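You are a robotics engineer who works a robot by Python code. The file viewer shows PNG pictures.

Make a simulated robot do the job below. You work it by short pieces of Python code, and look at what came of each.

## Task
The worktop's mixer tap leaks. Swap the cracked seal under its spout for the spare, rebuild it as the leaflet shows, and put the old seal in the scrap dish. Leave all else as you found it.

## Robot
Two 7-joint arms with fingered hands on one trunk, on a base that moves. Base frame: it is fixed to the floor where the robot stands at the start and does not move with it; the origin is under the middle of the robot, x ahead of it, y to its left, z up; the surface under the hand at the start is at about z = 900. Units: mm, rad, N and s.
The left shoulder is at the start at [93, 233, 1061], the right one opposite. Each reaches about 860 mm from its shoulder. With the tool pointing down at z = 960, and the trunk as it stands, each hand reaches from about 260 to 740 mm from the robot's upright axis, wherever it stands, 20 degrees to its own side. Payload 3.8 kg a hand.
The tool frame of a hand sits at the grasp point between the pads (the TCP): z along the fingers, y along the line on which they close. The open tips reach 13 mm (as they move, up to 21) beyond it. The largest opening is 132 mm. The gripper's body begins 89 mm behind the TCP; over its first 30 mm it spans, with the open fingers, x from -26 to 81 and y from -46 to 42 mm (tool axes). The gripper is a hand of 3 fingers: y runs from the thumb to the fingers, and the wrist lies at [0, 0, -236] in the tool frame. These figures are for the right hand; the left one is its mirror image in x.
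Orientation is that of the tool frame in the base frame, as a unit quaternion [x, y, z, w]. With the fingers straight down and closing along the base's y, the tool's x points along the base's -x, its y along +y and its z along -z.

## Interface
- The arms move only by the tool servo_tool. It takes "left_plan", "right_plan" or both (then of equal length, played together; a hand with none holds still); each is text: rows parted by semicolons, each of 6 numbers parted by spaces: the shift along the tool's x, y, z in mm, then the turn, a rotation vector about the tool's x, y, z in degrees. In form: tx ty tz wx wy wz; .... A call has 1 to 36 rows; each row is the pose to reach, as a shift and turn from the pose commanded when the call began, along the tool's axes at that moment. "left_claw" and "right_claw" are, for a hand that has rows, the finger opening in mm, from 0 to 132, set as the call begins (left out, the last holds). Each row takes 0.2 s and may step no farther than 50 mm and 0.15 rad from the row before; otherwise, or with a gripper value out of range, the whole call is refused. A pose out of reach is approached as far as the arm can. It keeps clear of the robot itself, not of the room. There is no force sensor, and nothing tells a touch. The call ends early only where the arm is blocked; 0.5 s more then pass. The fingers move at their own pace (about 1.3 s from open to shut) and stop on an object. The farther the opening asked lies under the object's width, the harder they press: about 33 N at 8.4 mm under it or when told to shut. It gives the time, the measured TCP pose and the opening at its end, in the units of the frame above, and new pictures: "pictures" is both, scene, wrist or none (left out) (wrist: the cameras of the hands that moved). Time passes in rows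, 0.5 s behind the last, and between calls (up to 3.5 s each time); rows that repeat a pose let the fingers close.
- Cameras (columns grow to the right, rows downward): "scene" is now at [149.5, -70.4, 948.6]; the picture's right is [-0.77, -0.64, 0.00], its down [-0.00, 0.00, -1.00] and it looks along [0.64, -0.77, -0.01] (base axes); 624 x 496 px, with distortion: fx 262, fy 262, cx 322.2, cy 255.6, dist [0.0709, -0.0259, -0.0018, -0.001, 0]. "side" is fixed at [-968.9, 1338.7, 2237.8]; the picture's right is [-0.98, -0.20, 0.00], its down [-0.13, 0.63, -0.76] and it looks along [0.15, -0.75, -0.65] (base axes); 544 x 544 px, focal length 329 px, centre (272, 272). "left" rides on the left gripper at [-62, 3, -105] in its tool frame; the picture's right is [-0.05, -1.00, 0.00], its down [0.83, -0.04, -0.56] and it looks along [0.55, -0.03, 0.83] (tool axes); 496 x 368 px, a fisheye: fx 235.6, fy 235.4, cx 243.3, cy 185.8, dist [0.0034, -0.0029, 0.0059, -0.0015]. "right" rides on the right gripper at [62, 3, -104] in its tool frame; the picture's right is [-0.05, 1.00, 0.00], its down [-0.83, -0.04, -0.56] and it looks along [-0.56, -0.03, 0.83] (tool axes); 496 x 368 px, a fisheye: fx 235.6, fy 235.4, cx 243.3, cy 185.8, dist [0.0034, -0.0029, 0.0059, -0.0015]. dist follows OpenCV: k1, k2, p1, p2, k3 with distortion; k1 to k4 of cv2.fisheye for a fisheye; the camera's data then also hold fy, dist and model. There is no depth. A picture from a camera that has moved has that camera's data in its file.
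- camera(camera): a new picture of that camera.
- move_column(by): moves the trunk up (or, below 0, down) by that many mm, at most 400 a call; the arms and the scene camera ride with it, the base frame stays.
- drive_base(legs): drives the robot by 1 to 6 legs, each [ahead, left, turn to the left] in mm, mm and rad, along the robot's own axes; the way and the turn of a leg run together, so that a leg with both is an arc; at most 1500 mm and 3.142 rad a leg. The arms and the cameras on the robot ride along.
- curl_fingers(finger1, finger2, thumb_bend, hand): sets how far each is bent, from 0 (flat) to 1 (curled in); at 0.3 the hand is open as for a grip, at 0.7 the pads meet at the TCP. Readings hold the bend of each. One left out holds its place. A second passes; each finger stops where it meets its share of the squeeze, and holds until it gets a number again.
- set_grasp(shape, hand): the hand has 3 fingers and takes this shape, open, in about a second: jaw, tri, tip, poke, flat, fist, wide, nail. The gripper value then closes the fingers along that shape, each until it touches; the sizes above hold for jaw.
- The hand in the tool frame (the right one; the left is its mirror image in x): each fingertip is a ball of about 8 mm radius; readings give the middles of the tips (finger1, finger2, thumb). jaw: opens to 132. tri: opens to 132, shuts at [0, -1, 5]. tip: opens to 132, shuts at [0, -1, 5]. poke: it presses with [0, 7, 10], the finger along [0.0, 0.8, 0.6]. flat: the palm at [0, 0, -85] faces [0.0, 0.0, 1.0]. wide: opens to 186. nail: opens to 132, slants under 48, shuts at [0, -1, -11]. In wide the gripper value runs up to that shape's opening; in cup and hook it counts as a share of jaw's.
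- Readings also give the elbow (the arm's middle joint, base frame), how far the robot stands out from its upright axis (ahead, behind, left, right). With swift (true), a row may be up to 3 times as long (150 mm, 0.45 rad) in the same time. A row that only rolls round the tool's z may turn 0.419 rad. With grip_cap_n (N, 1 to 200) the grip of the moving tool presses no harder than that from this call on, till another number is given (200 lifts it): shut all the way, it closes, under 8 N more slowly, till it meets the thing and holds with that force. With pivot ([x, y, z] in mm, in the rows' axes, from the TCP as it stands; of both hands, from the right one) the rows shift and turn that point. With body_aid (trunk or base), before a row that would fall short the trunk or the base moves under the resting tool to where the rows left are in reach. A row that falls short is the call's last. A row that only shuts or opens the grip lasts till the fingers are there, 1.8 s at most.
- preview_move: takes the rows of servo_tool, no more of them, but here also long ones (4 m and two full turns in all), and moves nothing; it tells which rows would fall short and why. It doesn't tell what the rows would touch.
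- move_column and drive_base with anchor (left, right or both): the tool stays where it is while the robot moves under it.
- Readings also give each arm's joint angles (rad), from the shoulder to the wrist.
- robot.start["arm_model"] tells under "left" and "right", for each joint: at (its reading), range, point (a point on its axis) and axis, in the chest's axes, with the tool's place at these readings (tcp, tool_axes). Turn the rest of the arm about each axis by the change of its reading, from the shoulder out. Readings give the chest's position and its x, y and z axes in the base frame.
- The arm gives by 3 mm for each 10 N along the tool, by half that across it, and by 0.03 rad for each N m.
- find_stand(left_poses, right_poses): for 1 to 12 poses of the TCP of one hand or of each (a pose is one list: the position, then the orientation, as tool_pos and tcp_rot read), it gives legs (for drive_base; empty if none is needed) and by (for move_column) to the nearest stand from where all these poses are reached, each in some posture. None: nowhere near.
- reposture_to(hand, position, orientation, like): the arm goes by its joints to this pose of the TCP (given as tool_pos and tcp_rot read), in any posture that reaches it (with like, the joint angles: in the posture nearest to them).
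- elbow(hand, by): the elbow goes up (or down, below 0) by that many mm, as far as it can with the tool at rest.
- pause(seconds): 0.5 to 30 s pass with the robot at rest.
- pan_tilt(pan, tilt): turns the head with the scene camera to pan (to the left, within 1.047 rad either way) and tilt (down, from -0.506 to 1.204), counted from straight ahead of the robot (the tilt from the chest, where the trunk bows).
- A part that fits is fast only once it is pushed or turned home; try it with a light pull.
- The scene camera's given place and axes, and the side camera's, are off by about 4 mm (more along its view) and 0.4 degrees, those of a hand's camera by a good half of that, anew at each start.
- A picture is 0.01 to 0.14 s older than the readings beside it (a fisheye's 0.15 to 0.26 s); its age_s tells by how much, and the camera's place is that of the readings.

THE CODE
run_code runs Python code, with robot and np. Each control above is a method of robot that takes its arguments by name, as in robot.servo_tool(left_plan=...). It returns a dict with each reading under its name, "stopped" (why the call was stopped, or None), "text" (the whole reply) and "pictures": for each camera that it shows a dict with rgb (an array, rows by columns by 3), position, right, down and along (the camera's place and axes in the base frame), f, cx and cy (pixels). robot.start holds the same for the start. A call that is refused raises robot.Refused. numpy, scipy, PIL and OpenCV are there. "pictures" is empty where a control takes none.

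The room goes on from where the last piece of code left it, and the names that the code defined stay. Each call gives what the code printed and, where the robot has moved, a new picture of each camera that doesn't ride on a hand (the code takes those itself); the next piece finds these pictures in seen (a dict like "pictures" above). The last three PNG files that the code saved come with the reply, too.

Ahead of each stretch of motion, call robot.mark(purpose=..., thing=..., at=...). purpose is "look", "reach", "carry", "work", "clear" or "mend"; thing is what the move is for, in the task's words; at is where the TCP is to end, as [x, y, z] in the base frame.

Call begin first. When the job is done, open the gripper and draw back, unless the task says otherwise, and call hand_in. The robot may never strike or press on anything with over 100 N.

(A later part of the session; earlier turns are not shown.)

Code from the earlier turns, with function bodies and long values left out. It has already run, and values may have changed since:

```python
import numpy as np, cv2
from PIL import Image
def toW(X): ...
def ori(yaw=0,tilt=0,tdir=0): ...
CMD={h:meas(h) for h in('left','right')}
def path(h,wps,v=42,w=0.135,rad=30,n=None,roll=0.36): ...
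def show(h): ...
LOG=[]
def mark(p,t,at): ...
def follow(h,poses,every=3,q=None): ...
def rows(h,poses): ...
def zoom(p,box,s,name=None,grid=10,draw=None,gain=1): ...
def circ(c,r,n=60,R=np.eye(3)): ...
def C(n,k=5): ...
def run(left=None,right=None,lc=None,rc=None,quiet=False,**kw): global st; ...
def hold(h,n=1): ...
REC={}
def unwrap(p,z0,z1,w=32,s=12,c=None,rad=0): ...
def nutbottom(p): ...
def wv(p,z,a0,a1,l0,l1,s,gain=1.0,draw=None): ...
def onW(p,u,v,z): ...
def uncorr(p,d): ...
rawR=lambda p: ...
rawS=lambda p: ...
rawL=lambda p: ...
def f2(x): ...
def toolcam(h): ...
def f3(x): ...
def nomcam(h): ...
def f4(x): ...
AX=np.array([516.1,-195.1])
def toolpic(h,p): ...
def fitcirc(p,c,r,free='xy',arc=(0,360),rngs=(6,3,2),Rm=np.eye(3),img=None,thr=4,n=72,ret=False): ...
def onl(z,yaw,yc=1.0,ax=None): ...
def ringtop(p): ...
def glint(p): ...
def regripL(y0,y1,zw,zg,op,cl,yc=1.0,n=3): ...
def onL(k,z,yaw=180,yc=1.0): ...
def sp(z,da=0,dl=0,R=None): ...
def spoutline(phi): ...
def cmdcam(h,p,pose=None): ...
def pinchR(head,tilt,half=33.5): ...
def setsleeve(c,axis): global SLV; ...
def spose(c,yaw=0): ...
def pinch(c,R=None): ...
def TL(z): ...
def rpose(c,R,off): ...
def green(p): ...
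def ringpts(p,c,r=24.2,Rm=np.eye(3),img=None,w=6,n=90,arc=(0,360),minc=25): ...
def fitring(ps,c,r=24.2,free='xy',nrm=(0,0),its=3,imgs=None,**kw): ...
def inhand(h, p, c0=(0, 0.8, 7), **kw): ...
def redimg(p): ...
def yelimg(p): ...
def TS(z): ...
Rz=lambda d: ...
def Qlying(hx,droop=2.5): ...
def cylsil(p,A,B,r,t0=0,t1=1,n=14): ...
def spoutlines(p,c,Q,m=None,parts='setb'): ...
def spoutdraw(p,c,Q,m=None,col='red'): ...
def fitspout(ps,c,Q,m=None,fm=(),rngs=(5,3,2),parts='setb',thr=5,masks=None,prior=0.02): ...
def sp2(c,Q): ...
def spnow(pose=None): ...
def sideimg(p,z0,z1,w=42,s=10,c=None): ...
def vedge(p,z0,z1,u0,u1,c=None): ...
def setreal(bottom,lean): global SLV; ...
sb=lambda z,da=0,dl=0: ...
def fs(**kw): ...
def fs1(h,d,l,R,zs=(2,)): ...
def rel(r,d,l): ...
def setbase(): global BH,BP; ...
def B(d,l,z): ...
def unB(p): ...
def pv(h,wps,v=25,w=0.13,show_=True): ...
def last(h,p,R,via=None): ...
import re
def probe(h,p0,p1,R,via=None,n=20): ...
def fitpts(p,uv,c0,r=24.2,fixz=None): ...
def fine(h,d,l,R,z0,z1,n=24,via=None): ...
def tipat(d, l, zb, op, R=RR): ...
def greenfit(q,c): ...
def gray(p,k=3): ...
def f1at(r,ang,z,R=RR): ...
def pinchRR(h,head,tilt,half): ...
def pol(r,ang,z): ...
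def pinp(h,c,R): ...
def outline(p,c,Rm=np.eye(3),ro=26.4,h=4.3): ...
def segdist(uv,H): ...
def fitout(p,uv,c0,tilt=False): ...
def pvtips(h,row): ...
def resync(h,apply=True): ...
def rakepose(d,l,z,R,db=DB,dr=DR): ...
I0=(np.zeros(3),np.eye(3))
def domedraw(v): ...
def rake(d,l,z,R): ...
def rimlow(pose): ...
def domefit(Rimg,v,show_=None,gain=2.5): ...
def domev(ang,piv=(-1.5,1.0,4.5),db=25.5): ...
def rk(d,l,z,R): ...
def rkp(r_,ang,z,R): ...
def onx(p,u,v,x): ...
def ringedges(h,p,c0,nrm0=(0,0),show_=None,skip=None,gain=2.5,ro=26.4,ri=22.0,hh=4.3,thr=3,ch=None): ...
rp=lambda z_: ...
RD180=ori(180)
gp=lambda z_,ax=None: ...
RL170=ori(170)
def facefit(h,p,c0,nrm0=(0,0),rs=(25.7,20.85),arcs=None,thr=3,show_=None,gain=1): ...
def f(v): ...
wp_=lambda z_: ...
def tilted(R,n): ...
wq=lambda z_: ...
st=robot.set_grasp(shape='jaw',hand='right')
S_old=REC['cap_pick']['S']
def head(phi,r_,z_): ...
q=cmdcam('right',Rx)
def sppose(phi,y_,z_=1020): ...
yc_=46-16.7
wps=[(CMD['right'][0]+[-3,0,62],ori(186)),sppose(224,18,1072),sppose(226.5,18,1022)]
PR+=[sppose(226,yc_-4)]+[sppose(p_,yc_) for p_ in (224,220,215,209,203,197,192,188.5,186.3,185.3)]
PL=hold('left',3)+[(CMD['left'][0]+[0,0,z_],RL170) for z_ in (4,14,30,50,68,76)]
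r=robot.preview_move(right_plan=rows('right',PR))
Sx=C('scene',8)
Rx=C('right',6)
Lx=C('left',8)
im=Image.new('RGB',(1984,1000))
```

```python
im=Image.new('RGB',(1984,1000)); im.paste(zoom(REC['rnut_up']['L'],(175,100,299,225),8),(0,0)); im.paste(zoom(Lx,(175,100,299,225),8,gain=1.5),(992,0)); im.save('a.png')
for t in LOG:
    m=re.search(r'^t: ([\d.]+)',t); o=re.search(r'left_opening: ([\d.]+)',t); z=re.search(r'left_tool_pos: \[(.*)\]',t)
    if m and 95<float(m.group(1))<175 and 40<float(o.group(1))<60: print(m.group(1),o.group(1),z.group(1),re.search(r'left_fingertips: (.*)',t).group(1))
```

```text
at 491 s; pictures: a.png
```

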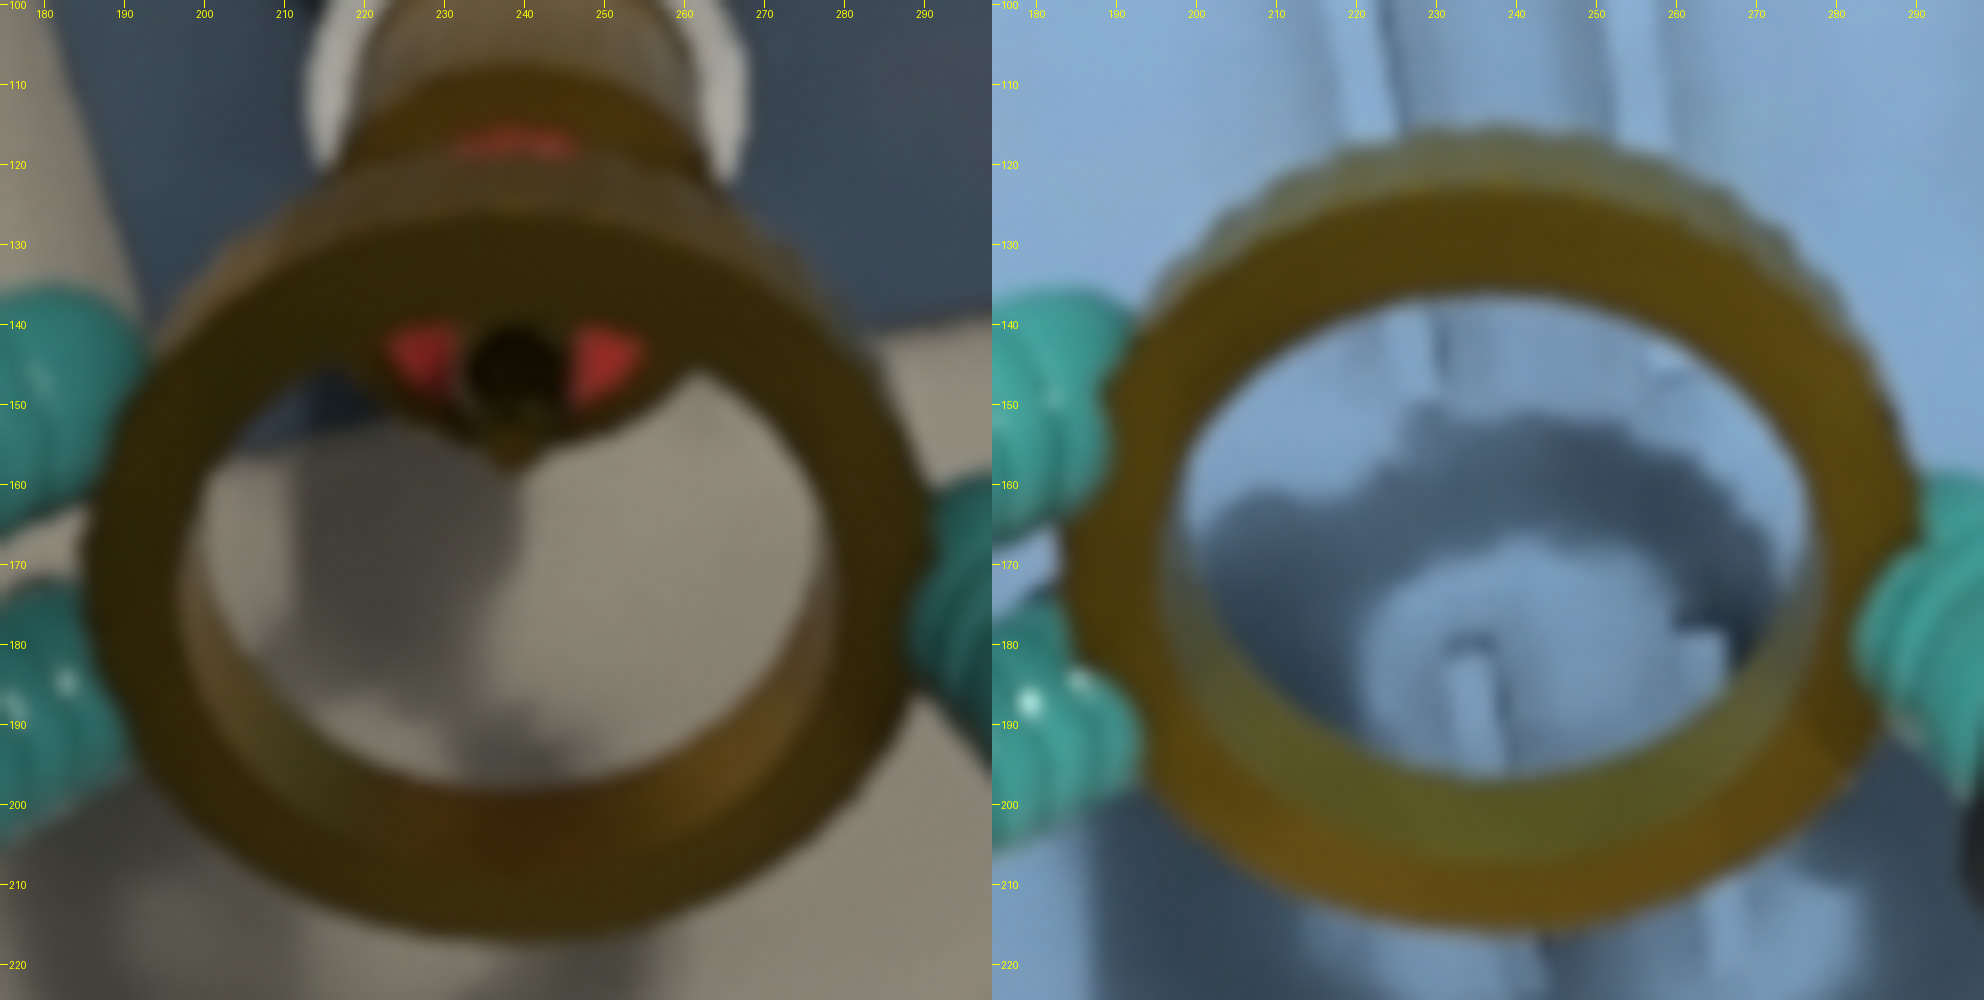

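```python
for t in LOG:
    m=re.search(r't: ([\d.]+)',t); o=re.search(r'left_opening: ([\d.]+)',t); z=re.search(r'left_tool_pos: \[(.*)\]',t)
    if m and float(m.group(1))<200 and 40<float(o.group(1))<60: print(m.group(1),o.group(1),z.group(1),re.search(r'left_fingertips: (.*)',t).group(1),re.search(r'left_bend: (.*)',t).group(1))
print(st['left_bend'])
qq=cmdcam('left',Lx,I0); yi=yelimg(Lx)[...,None]
print(facefit('left',Lx,(-2,0.3,-1),(0,0),rs=(28.4,21.3),thr=1.5,show_='a.png',gain=1.5))
print(facefit('left',REC['rnut_up']['L'],(-1,0,-1),(0,0),rs=(28.4,21.3),thr=1.5,show_='b.png',gain=1.5))
```

```text
181.7 50.0 415.9, -359.5, 1008.1 [[-11.8, 33.2, 4.9], [11.4, 32.5, 5.5], [0.6, -32.2, 4.4]] [0.55, 0.55, 0.55]
183.7 50.1 415.5, -360.8, 1009.3 [[-11.8, 33.2, 4.9], [11.4, 32.5, 5.5], [0.1, -32.5, 2.6]] [0.55, 0.55, 0.55]
184.1 50.0 415.6, -360.8, 1009.5 [[-11.8, 33.2, 4.9], [11.4, 32.5, 5.5], [0.2, -34.1, 4.0]] [0.55, 0.55, 0.55]
186.3 50.0 416.1, -363.5, 1010.3 [[-11.8, 33.2, 4.9], [11.4, 32.5, 5.5], [0.2, -34.1, 4.0]] [0.55, 0.55, 0.55]
186.5 50.0 416.1, -363.4, 1010.5 [[-11.8, 33.2, 4.9], [11.4, 32.5, 5.5], [0.2, -34.1, 4.0]] [0.55, 0.55, 0.55]
189.3 49.5 417.2, -360.2, 1011.2 [[-11.6, 31.5, 4.7], [11.5, 31.9, 4.8], [0.2, -34.1, 4.0]] [0.55, 0.55, 0.55]
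189.9 53.8 415.0, -361.1, 1011.2 [[-12.2, 34.5, 5.0], [12.3, 33.7, 4.6], [-0.3, -36.6, 4.0]] [0.54, 0.54, 0.53]
195.7 49.5 415.8, -360.6, 1008.9 [[-11.6, 31.1, 4.6], [11.6, 33.6, 4.4], [-0.4, -32.8, 3.1]] [0.56, 0.55, 0.55]
196.2 49.5 415.9, -360.7, 1009.3 [[-11.6, 31.1, 4.6], [11.6, 33.6, 4.4], [-0.1, -32.8, 3.9]] [0.56, 0.55, 0.55]
[0.56, 0.57, 0.57]
(array([-1.97,  0.5 , -2.32,  0.12, -1.7 ]), [49, 89], 0.24)
(array([-0.1 , -0.2 , -1.63, -0.28, -2.33]), [54, 81], 0.22)
at 491 s; pictures: a.png, b.png
```

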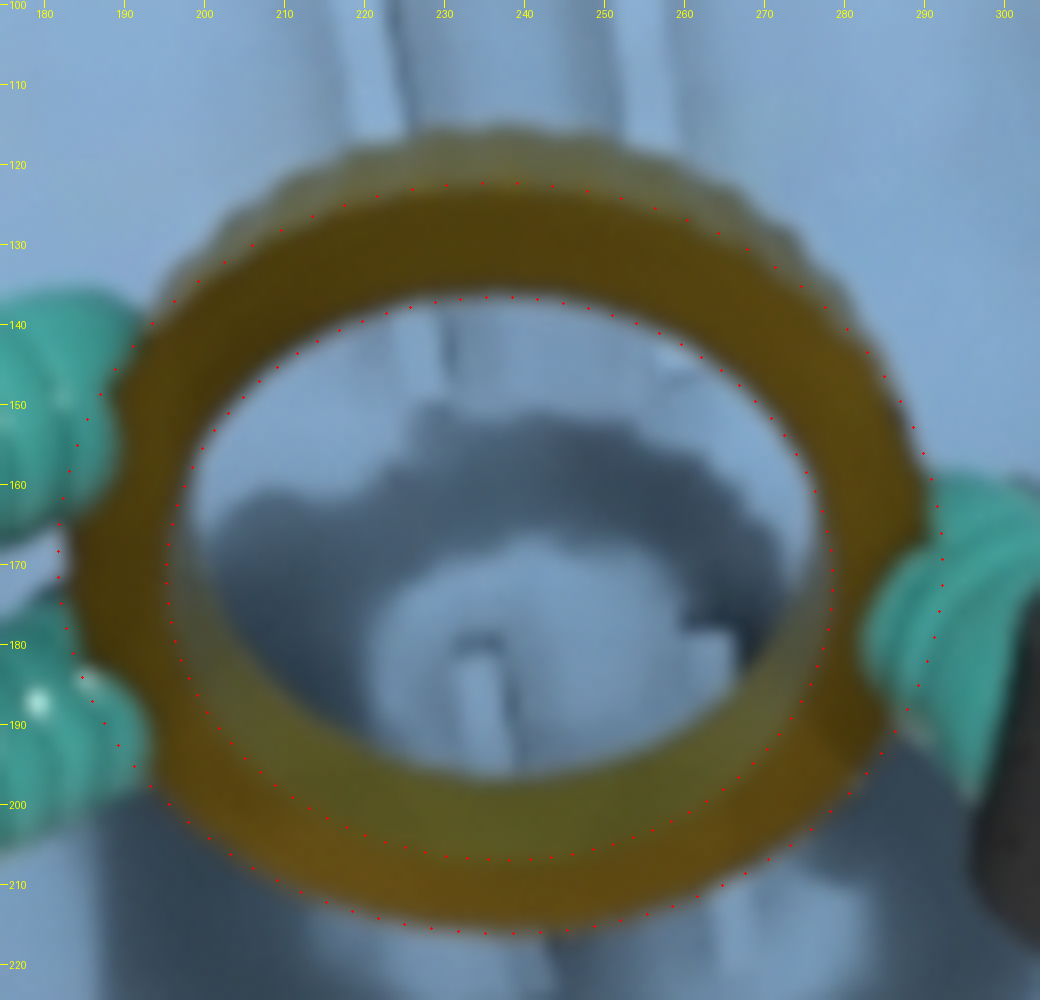

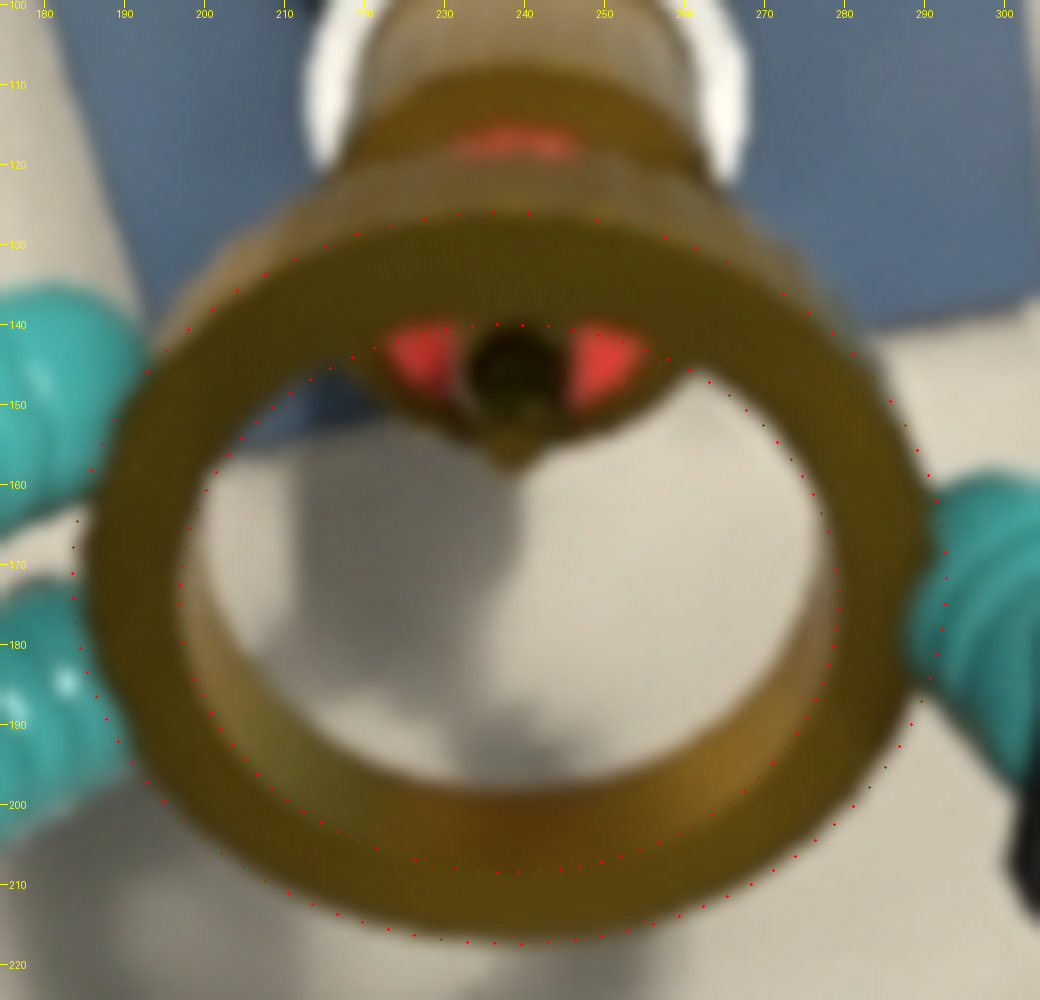

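```python
offN=np.array([-1.0,0.5,5.7])      # centre of the nut in the tool frame
AXN=np.array([516.8,-194.3]); nq=lambda z_,yw=170:rpose([*AXN,z_],ori(yw),offN)
PR=path('right',[(CMD['right'][0]+[2,-6,50],RD180),(np.array([440,-340,1075.]),RD180),(np.array([564,-574,1000.]),RD180)],v=42,rad=30)
PL=path('left',[rpose([545,-10,1085],RL170,offN),rpose([520,-140,1108],RL170,offN),rpose([517,-186,1107],RL170,offN)],v=28,rad=30)[:-1]+[nq(1105),nq(1092),nq(1074),nq(1064),nq(1062.4),nq(1062)]
r=robot.preview_move(left_plan=rows('left',PL),right_plan=rows('right',PR+[PR[-1]]*(len(PL)-len(PR)))); print(len(PL),len(PR),r['text']); follow('left',PL,every=4)
for (p_,R_),(p2,_) in zip(PL,PR+[PR[-1]]*20): print((p_+R_@offN).round(),p2.round())
```

```text
17 13 every row is in reach
left fingertips at the last pose, as now bent (base frame): [[392.0, -383.0, 1063.0], [413.0, -394.0, 1063.0], [433.0, -336.0, 1064.0]]
right fingertips at the last pose, as now bent (base frame): [[324.0, -781.0, 995.0], [302.0, -773.0, 995.0], [345.0, -690.0, 996.0]]
0 [ 1.72  1.1  -1.45  1.73 -1.36  1.47  2.37] 0.0 [ 375.  295. 1271.]
4 [ 1.89  0.96 -1.39  1.69 -1.24  1.58  2.52] 0.0 [ 394.  246. 1309.]
8 [ 2.    0.7  -1.37  1.57 -1.19  1.6   2.69] 0.0 [ 416.  161. 1327.]
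12 [ 2.03  0.48 -1.38  1.4  -1.2   1.58  2.74] 0.0 [ 423.   90. 1322.]
16 [ 1.99  0.48 -1.41  1.44 -1.23  1.53  2.76] 0.0 [ 428.   91. 1307.]
[ 566.   67. 1004.] [ 381. -181. 1039.]
[ 561.   48. 1024.] [ 389. -200. 1070.]
[ 555.   29. 1044.] [ 402. -238. 1072.]
[ 550.   10. 1064.] [ 416. -276. 1073.]
[ 545.  -11. 1080.] [ 430. -314. 1074.]
[ 540.  -37. 1090.] [ 446. -351. 1071.]
[ 535.  -64. 1094.] [ 464. -386. 1060.]
[ 530.  -90. 1099.] [ 482. -420. 1049.]
[ 524. -117. 1104.] [ 501. -454. 1038.]
[ 520. -145. 1107.] [ 519. -489. 1027.]
[ 518. -172. 1107.] [ 537. -523. 1016.]
[ 517. -194. 1105.] [ 555. -557. 1005.]
[ 517. -194. 1092.] [ 564. -574. 1000.]
[ 517. -194. 1074.] [ 564. -574. 1000.]
[ 517. -194. 1064.] [ 564. -574. 1000.]
[ 517. -194. 1062.] [ 564. -574. 1000.]
[ 517. -194. 1062.] [ 564. -574. 1000.]
at 491 s; pictures: scene, side
```

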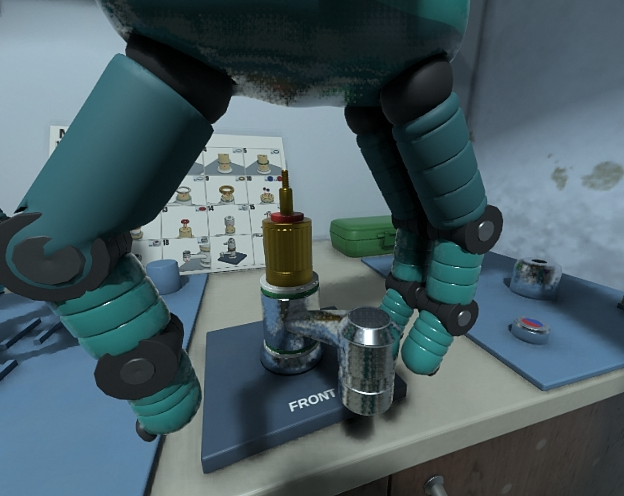

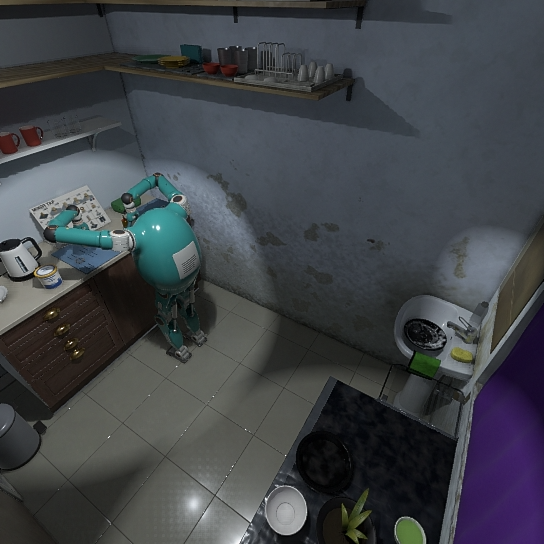

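```python
mark('carry','ring nut',nq(1006)[0])
run(left=PL,right=PR)
Lx=C('left',8); Sx=C('scene',8); q=cmdcam('left',Lx)
v=facefit('left',Lx,(-1,0.5,-0.5),(0,0),rs=(29,21.7),thr=1.5); print(v,CMD['left'][0]+RL170@v[0][:3])
print('limiter',fitcirc(q,[*AXN,1054],13.6,free='xyr',img=redimg(q)[...,None]))
im=Image.new('RGB',(1984,1000)); im.paste(zoom(Lx,(175,100,299,225),8,gain=1.3),(0,0)); im.paste(unwrap(Sx,1035,1092,w=31,s=16,c=[516,-194.5]),(992,0)); im.save('a.png')
```

```text
t 494.3 rows 17
left pos [ 517.1 -194.9 1066.9] err [-0.8 -0.9 -0.8] rot err(W,deg) [-0.12  0.1   0.07] open 44.4 jaw 
   tips [[-11.6, 31.3, 4.9], [11.7, 29.6, 5.0], [0.0, -30.8, 4.3]] J [1.974, 0.471, -1.396, 1.431, -1.243, 1.532, 2.756] elbow [ 428.   91. 1307.]
right pos [ 565.6 -573.2 1000.5] err [1.6 0.8 0.5] rot err(W,deg) [-0.11 -0.02  0.06] open 75.2 jaw 
   tips [[11.9, 45.5, 5.5], [-12.7, 45.8, 4.3], [0.1, -46.9, 4.3]] J [1.316, 1.47, -1.133, 1.517, -1.436, 1.559, -1.218] elbow [ 274. -646. 1235.]
(array([0.31, 0.27, 1.39, 0.38, 0.37]), [54, 75], 0.14) [ 518.13  -194.301 1066.31 ]
limiter (array([ 518.31, -193.62, 1054.  ]), np.float64(13.76), 63, 0.2)
at 494 s; pictures: scene, side, a.png
```

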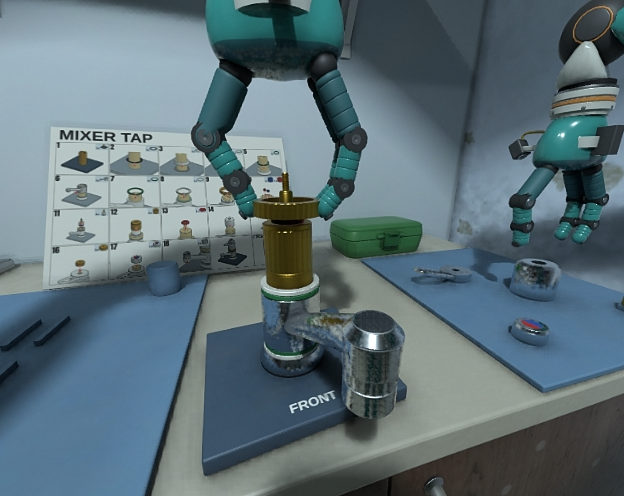

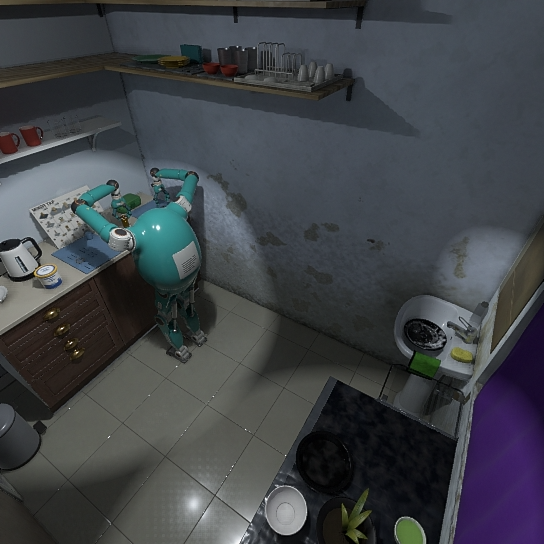

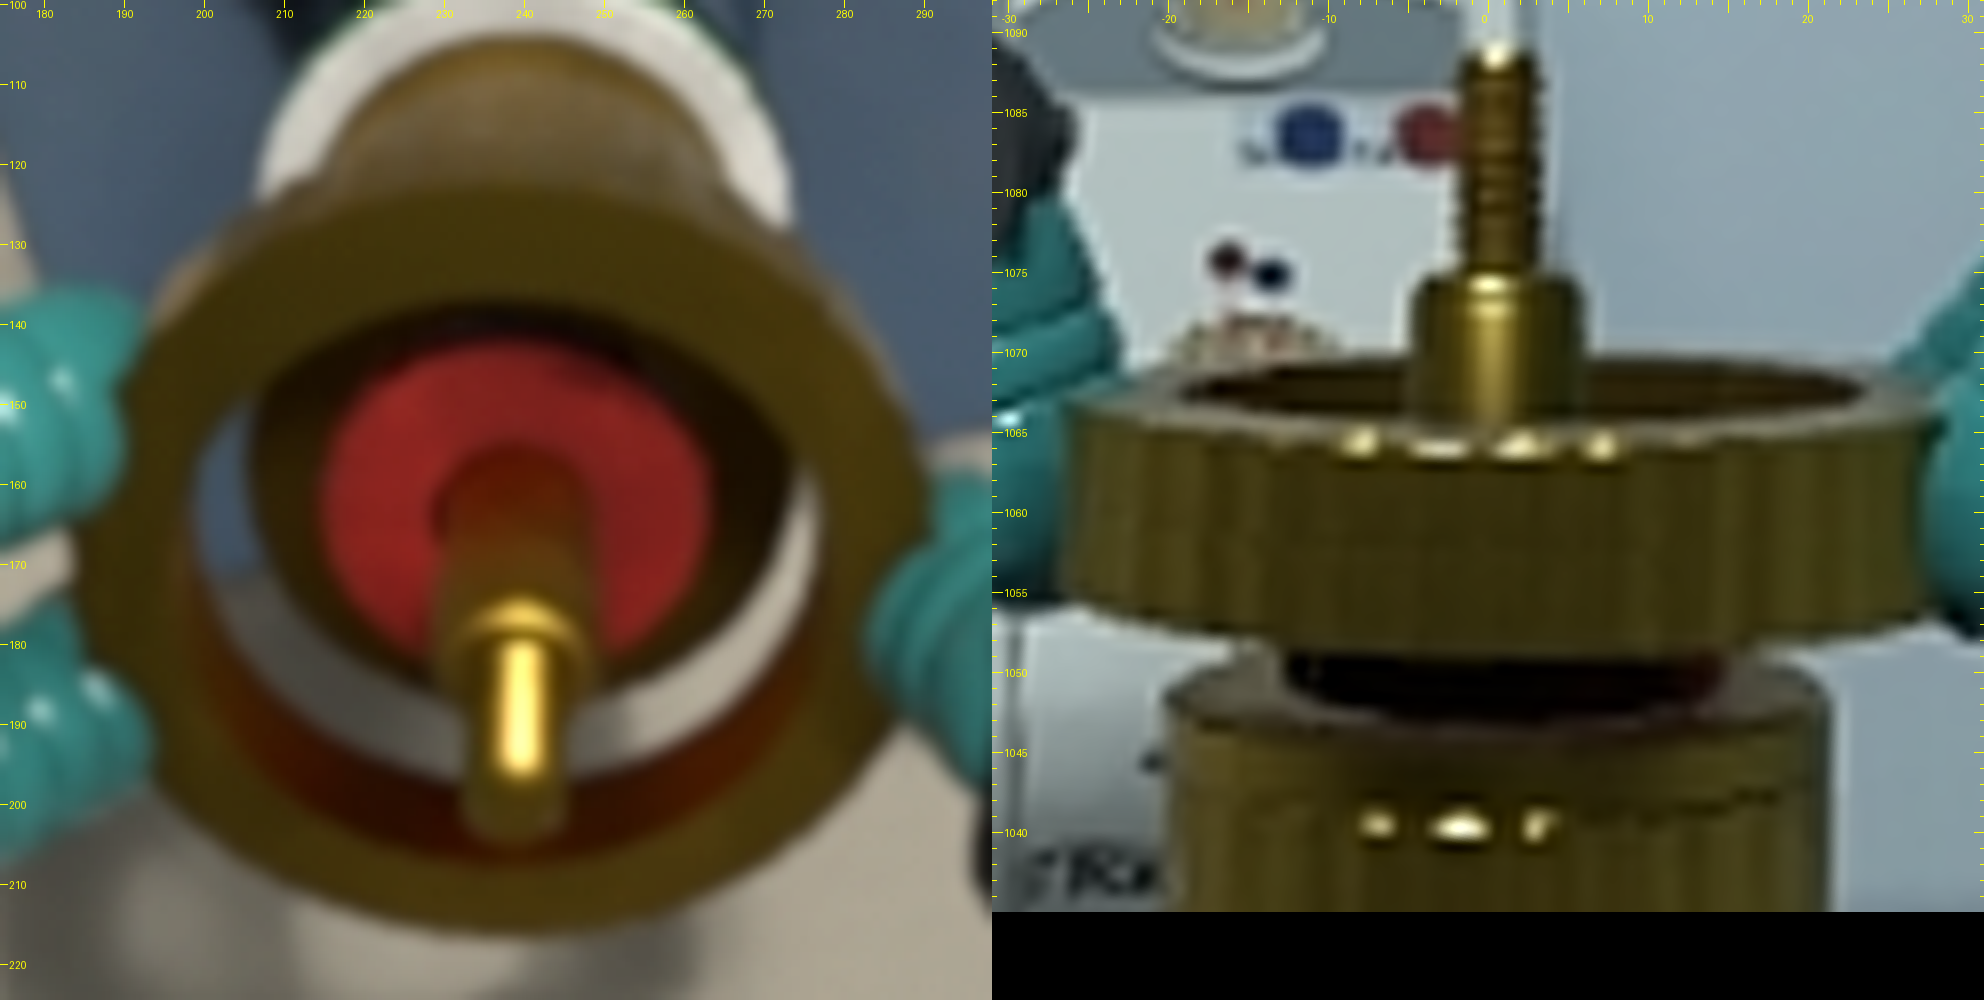

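```python
AXN=AXN+[0.8,1.0]
run(left=[nq(z_) for z_ in (1060,1057.5,1056.3,1056)])
Lx=C('left',8); Sx=C('scene',8); q=cmdcam('left',Lx)
v=facefit('left',Lx,(0,0.3,0.5),(0,0),rs=(28.75,21.5),thr=1.5); print(v,CMD['left'][0]+RL170@v[0][:3])
print('limiter',fitcirc(q,[*AXN,1054],13.6,free='xyr',img=redimg(q)[...,None]))
im=Image.new('RGB',(1984,1000)); im.paste(zoom(Lx,(175,100,299,225),8,gain=1.5),(0,0)); im.paste(unwrap(Sx,1035,1092,w=31,s=16,c=[516,-194.5]),(992,0)); im.save('a.png')
```

```text
t 495.3 rows 4
left pos [ 516.9 -192.3 1061.5] err [-1.8  0.7 -0.2] rot err(W,deg) [-0.11 -0.01  0.07] open 44.4 jaw 
   tips [[-11.6, 31.3, 4.9], [11.7, 29.6, 5.0], [0.0, -30.8, 4.3]] J [1.967, 0.473, -1.401, 1.44, -1.248, 1.524, 2.758] elbow [ 427.   93. 1302.]
(array([-0.39,  0.3 ,  0.2 ,  0.47,  0.08]), [53, 72], 0.13) [ 518.235 -193.209 1061.5  ]
limiter (array([ 517.12, -193.24, 1054.  ]), np.float64(13.8), 62, 0.14)
at 495 s; pictures: scene, side, a.png
```

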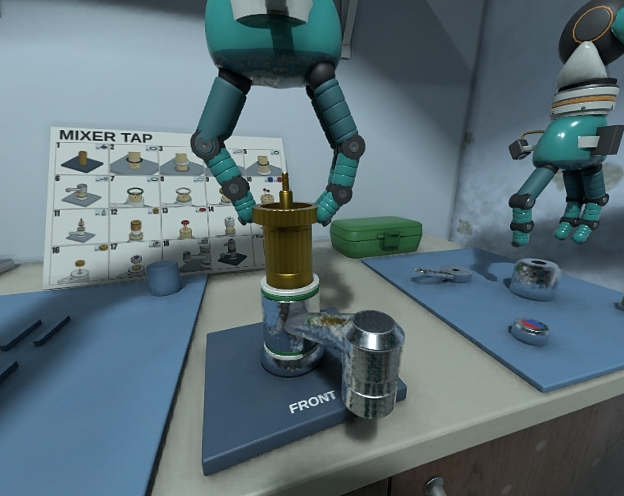

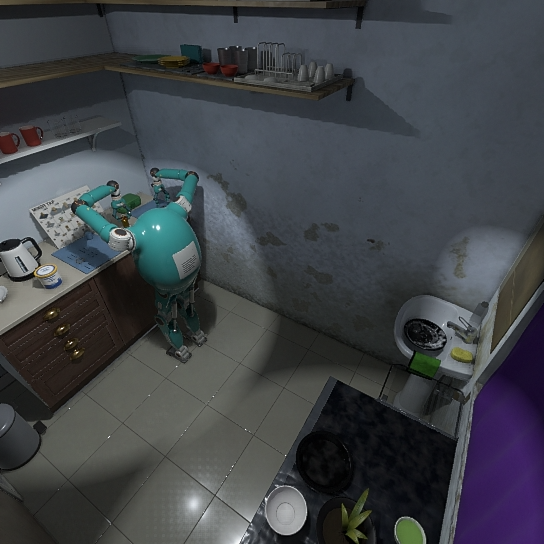

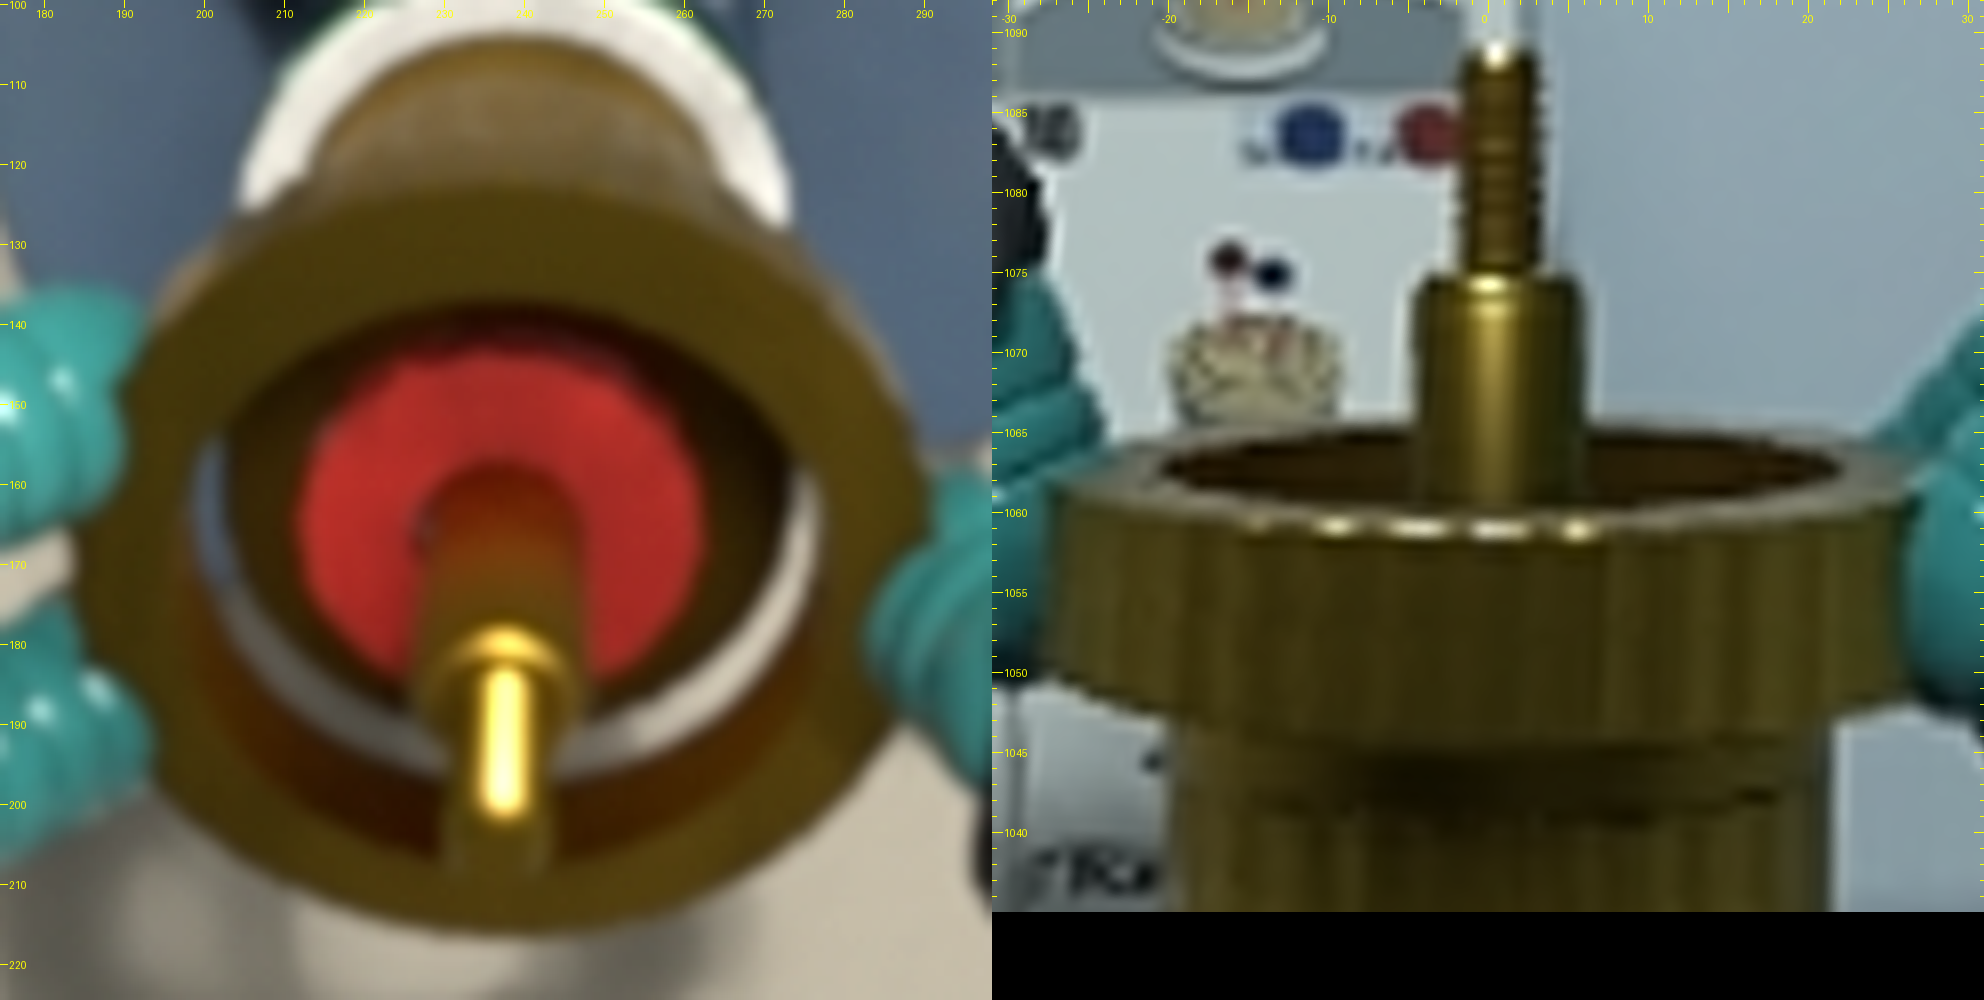

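```python
import inspect
S=C('scene',6); L=C('left',4)
unwrap(S,985,1100,w=45,s=8,c=[516,-194.5]).save('a.png')
Image.fromarray(L['rgb']).resize((992,736),Image.BICUBIC).save('b.png')
Image.fromarray(S['rgb']).resize((1248,992),Image.BICUBIC).save('c.png')
print(REC['rnut_free'] if not isinstance(REC['rnut_free'],dict) else REC['rnut_free'].keys())
print(toW(S['position']))
```

```text
dict_keys(['cmd', 'S', 'L', 'R'])
[ 294.677 -159.394 1088.73 ]
at 495 s; pictures: a.png, b.png, c.png
```

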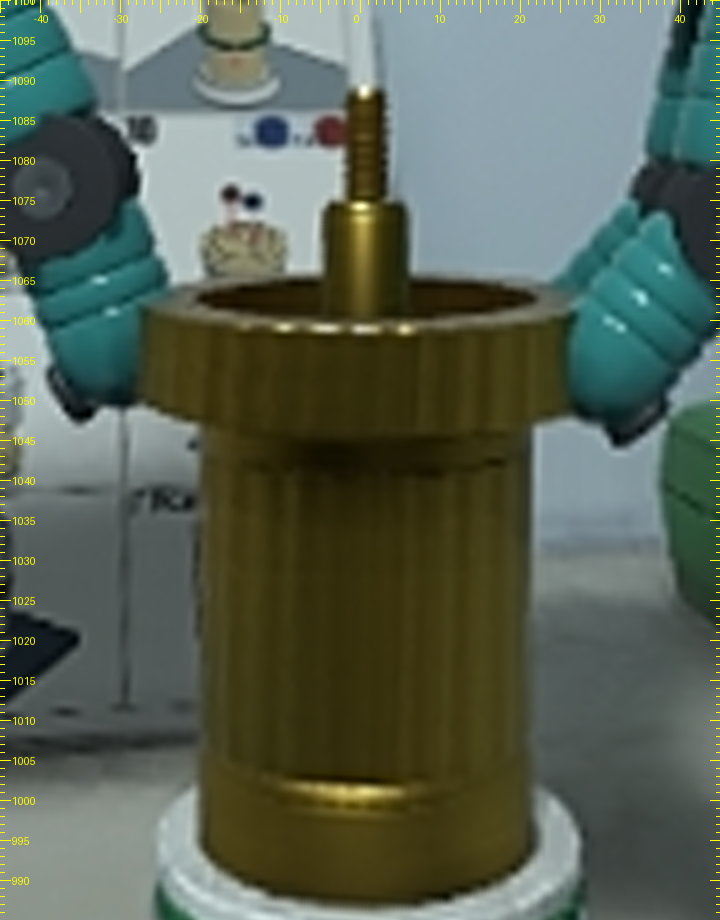

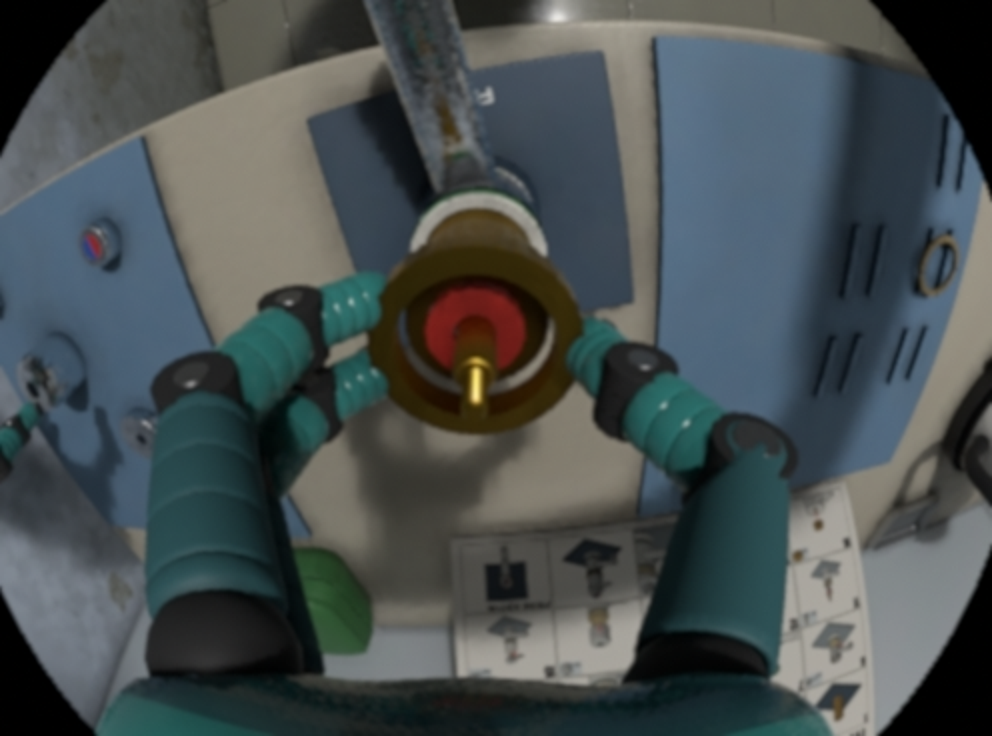

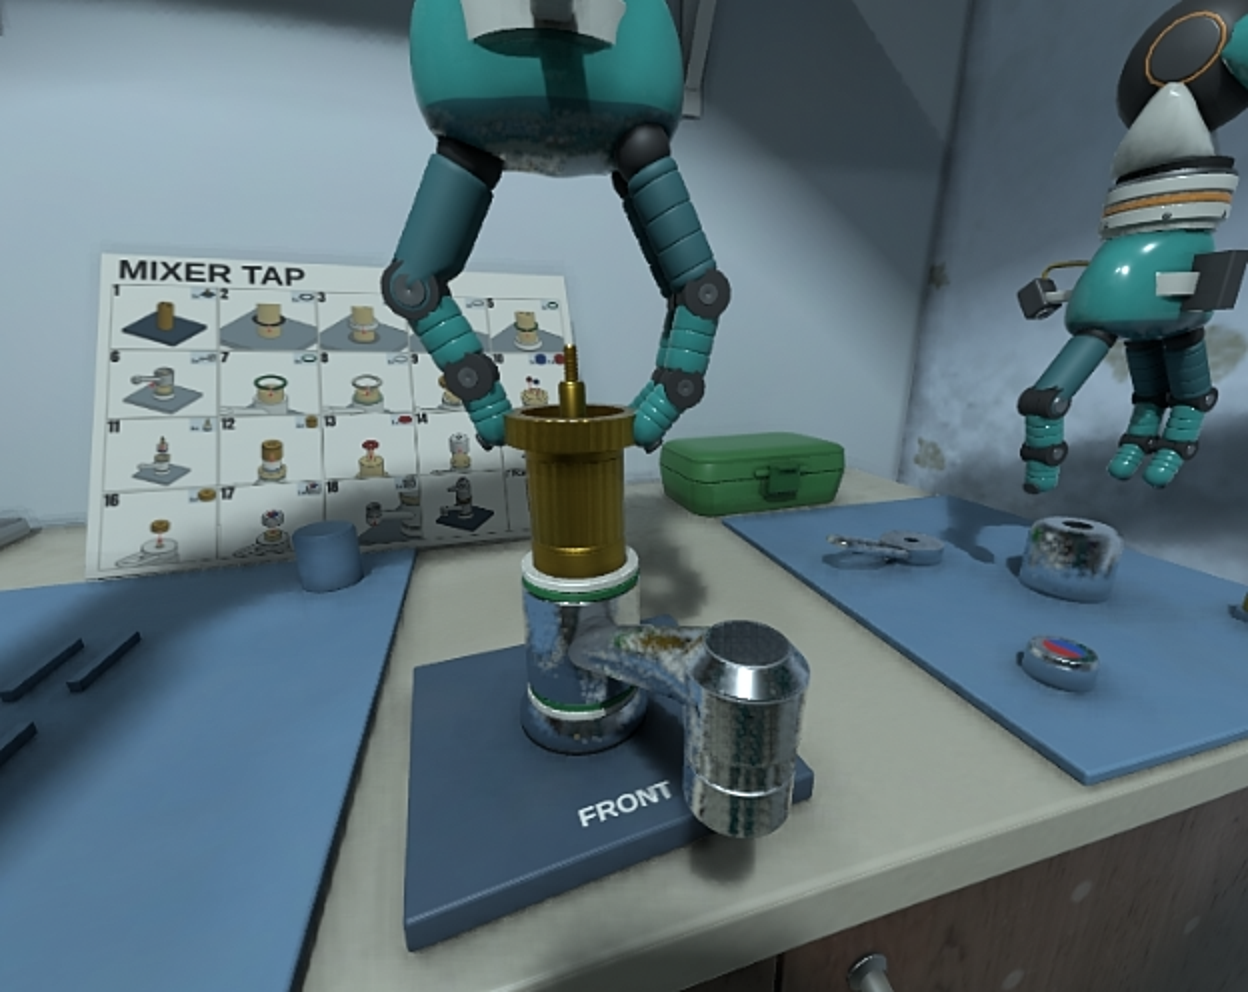

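```python
show('left')
AXN=AXN+[-0.7,0]
mark('carry','ring nut',[*AXN,1010])
run(left=[nq(1055.5),nq(1054),nq(1052),nq(1049.5),nq(1047),nq(1045),nq(1044.8)])
S=C('scene',6); L=C('left',4)
unwrap(S,985,1100,w=45,s=8,c=[516,-194.5]).save('a.png')
Image.fromarray(L['rgb']).resize((992,736),Image.BICUBIC).save('b.png')
```

```text
left pos [ 516.9 -192.3 1061.5] err [-1.8  0.7 -0.2] rot err(W,deg) [-0.11 -0.01  0.07] open 44.4 jaw 
   tips [[-11.6, 31.3, 4.9], [11.7, 29.6, 5.0], [0.0, -30.8, 4.3]] J [1.967, 0.473, -1.401, 1.44, -1.248, 1.524, 2.758] elbow [ 427.   93. 1302.]
t 497.1 rows 7
left pos [ 518.3 -194.1 1051.1] err [ 0.3 -1.2  0.6] rot err(W,deg) [-0.12  0.1   0.07] open 44.4 jaw 
   tips [[-11.6, 31.3, 4.9], [11.7, 29.6, 5.0], [0.0, -30.8, 4.3]] J [1.951, 0.469, -1.414, 1.45, -1.264, 1.504, 2.763] elbow [ 429.   92. 1296.]
at 497 s; pictures: scene, side, a.png, b.png
```

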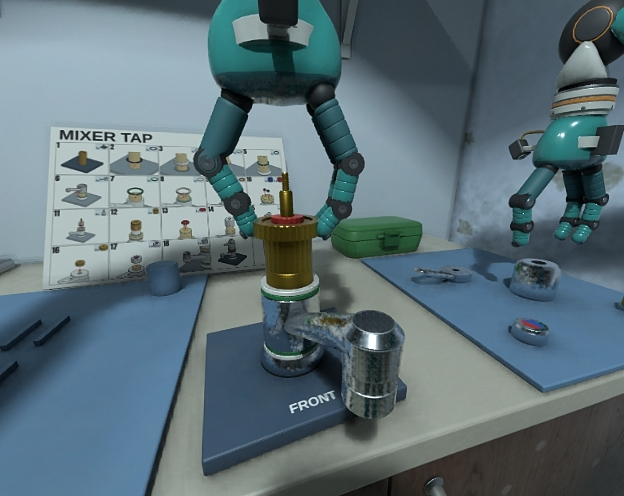

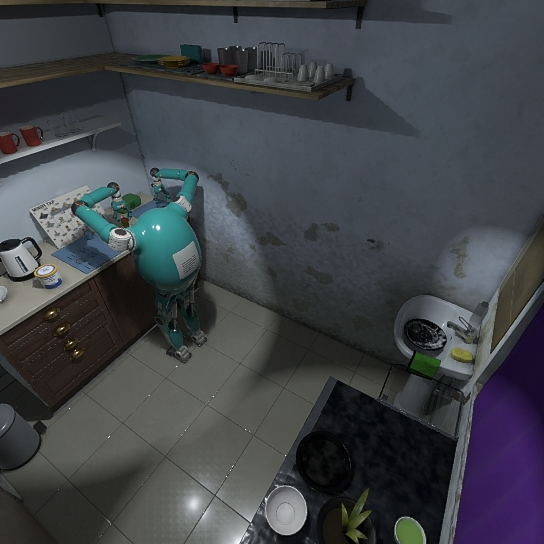

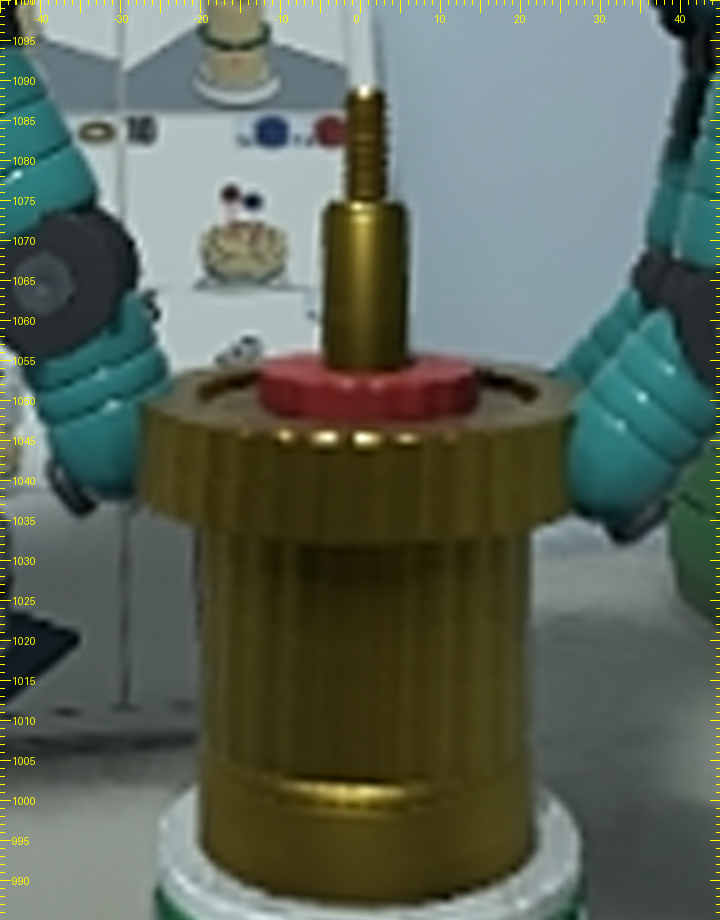

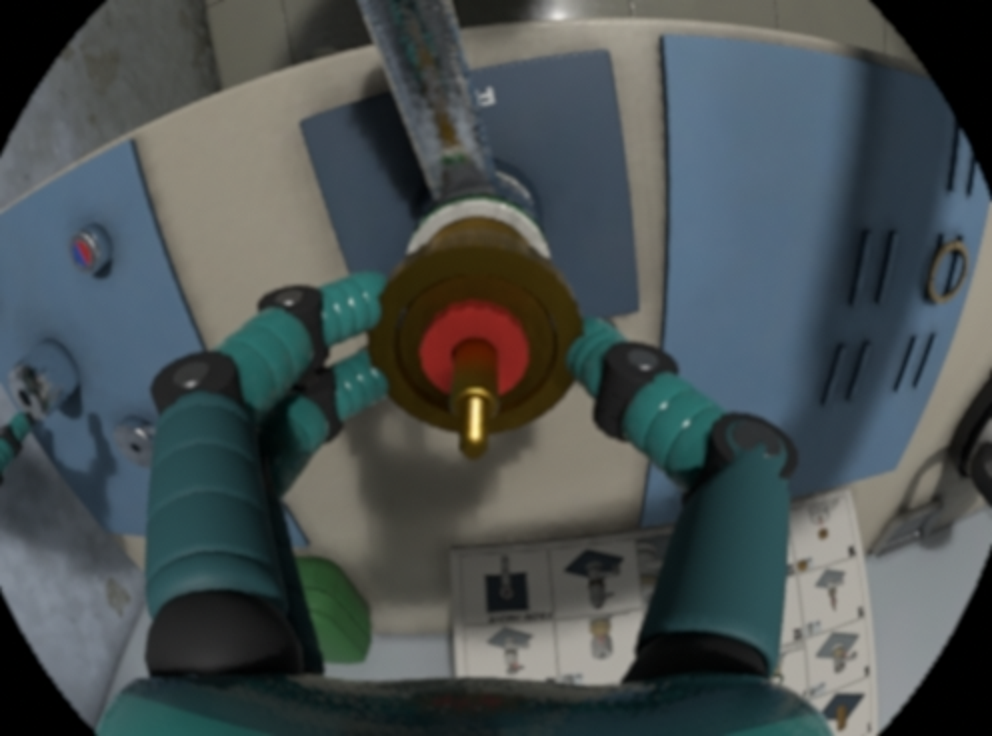

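```python
zs=[1042.5,1038,1032,1026,1020,1015,1011,1008.5,1007,1006,1005.5,1005.3]
run(left=[nq(z) for z in zs])
S=C('scene',6); L=C('left',4)
unwrap(S,965,1060,w=45,s=8,c=[516,-194.5]).save('a.png')
Image.fromarray(L['rgb']).resize((992,736),Image.BICUBIC).save('b.png')
print(glint(S),ringtop(S))
```

```text
t 499.6 rows 12
left pos [ 517.8 -193.6 1011.2] err [-0.2 -0.6  0.2] rot err(W,deg) [-0.11 -0.01 -0.04] open 44.4 jaw 
   tips [[-12.0, 29.8, 4.5], [11.7, 29.6, 5.0], [0.6, -30.7, 3.9]] J [1.897, 0.454, -1.452, 1.477, -1.314, 1.443, 2.782] elbow [ 436.   97. 1278.]
[1011.3] 1011.3
at 500 s; pictures: scene, side, a.png, b.png
```

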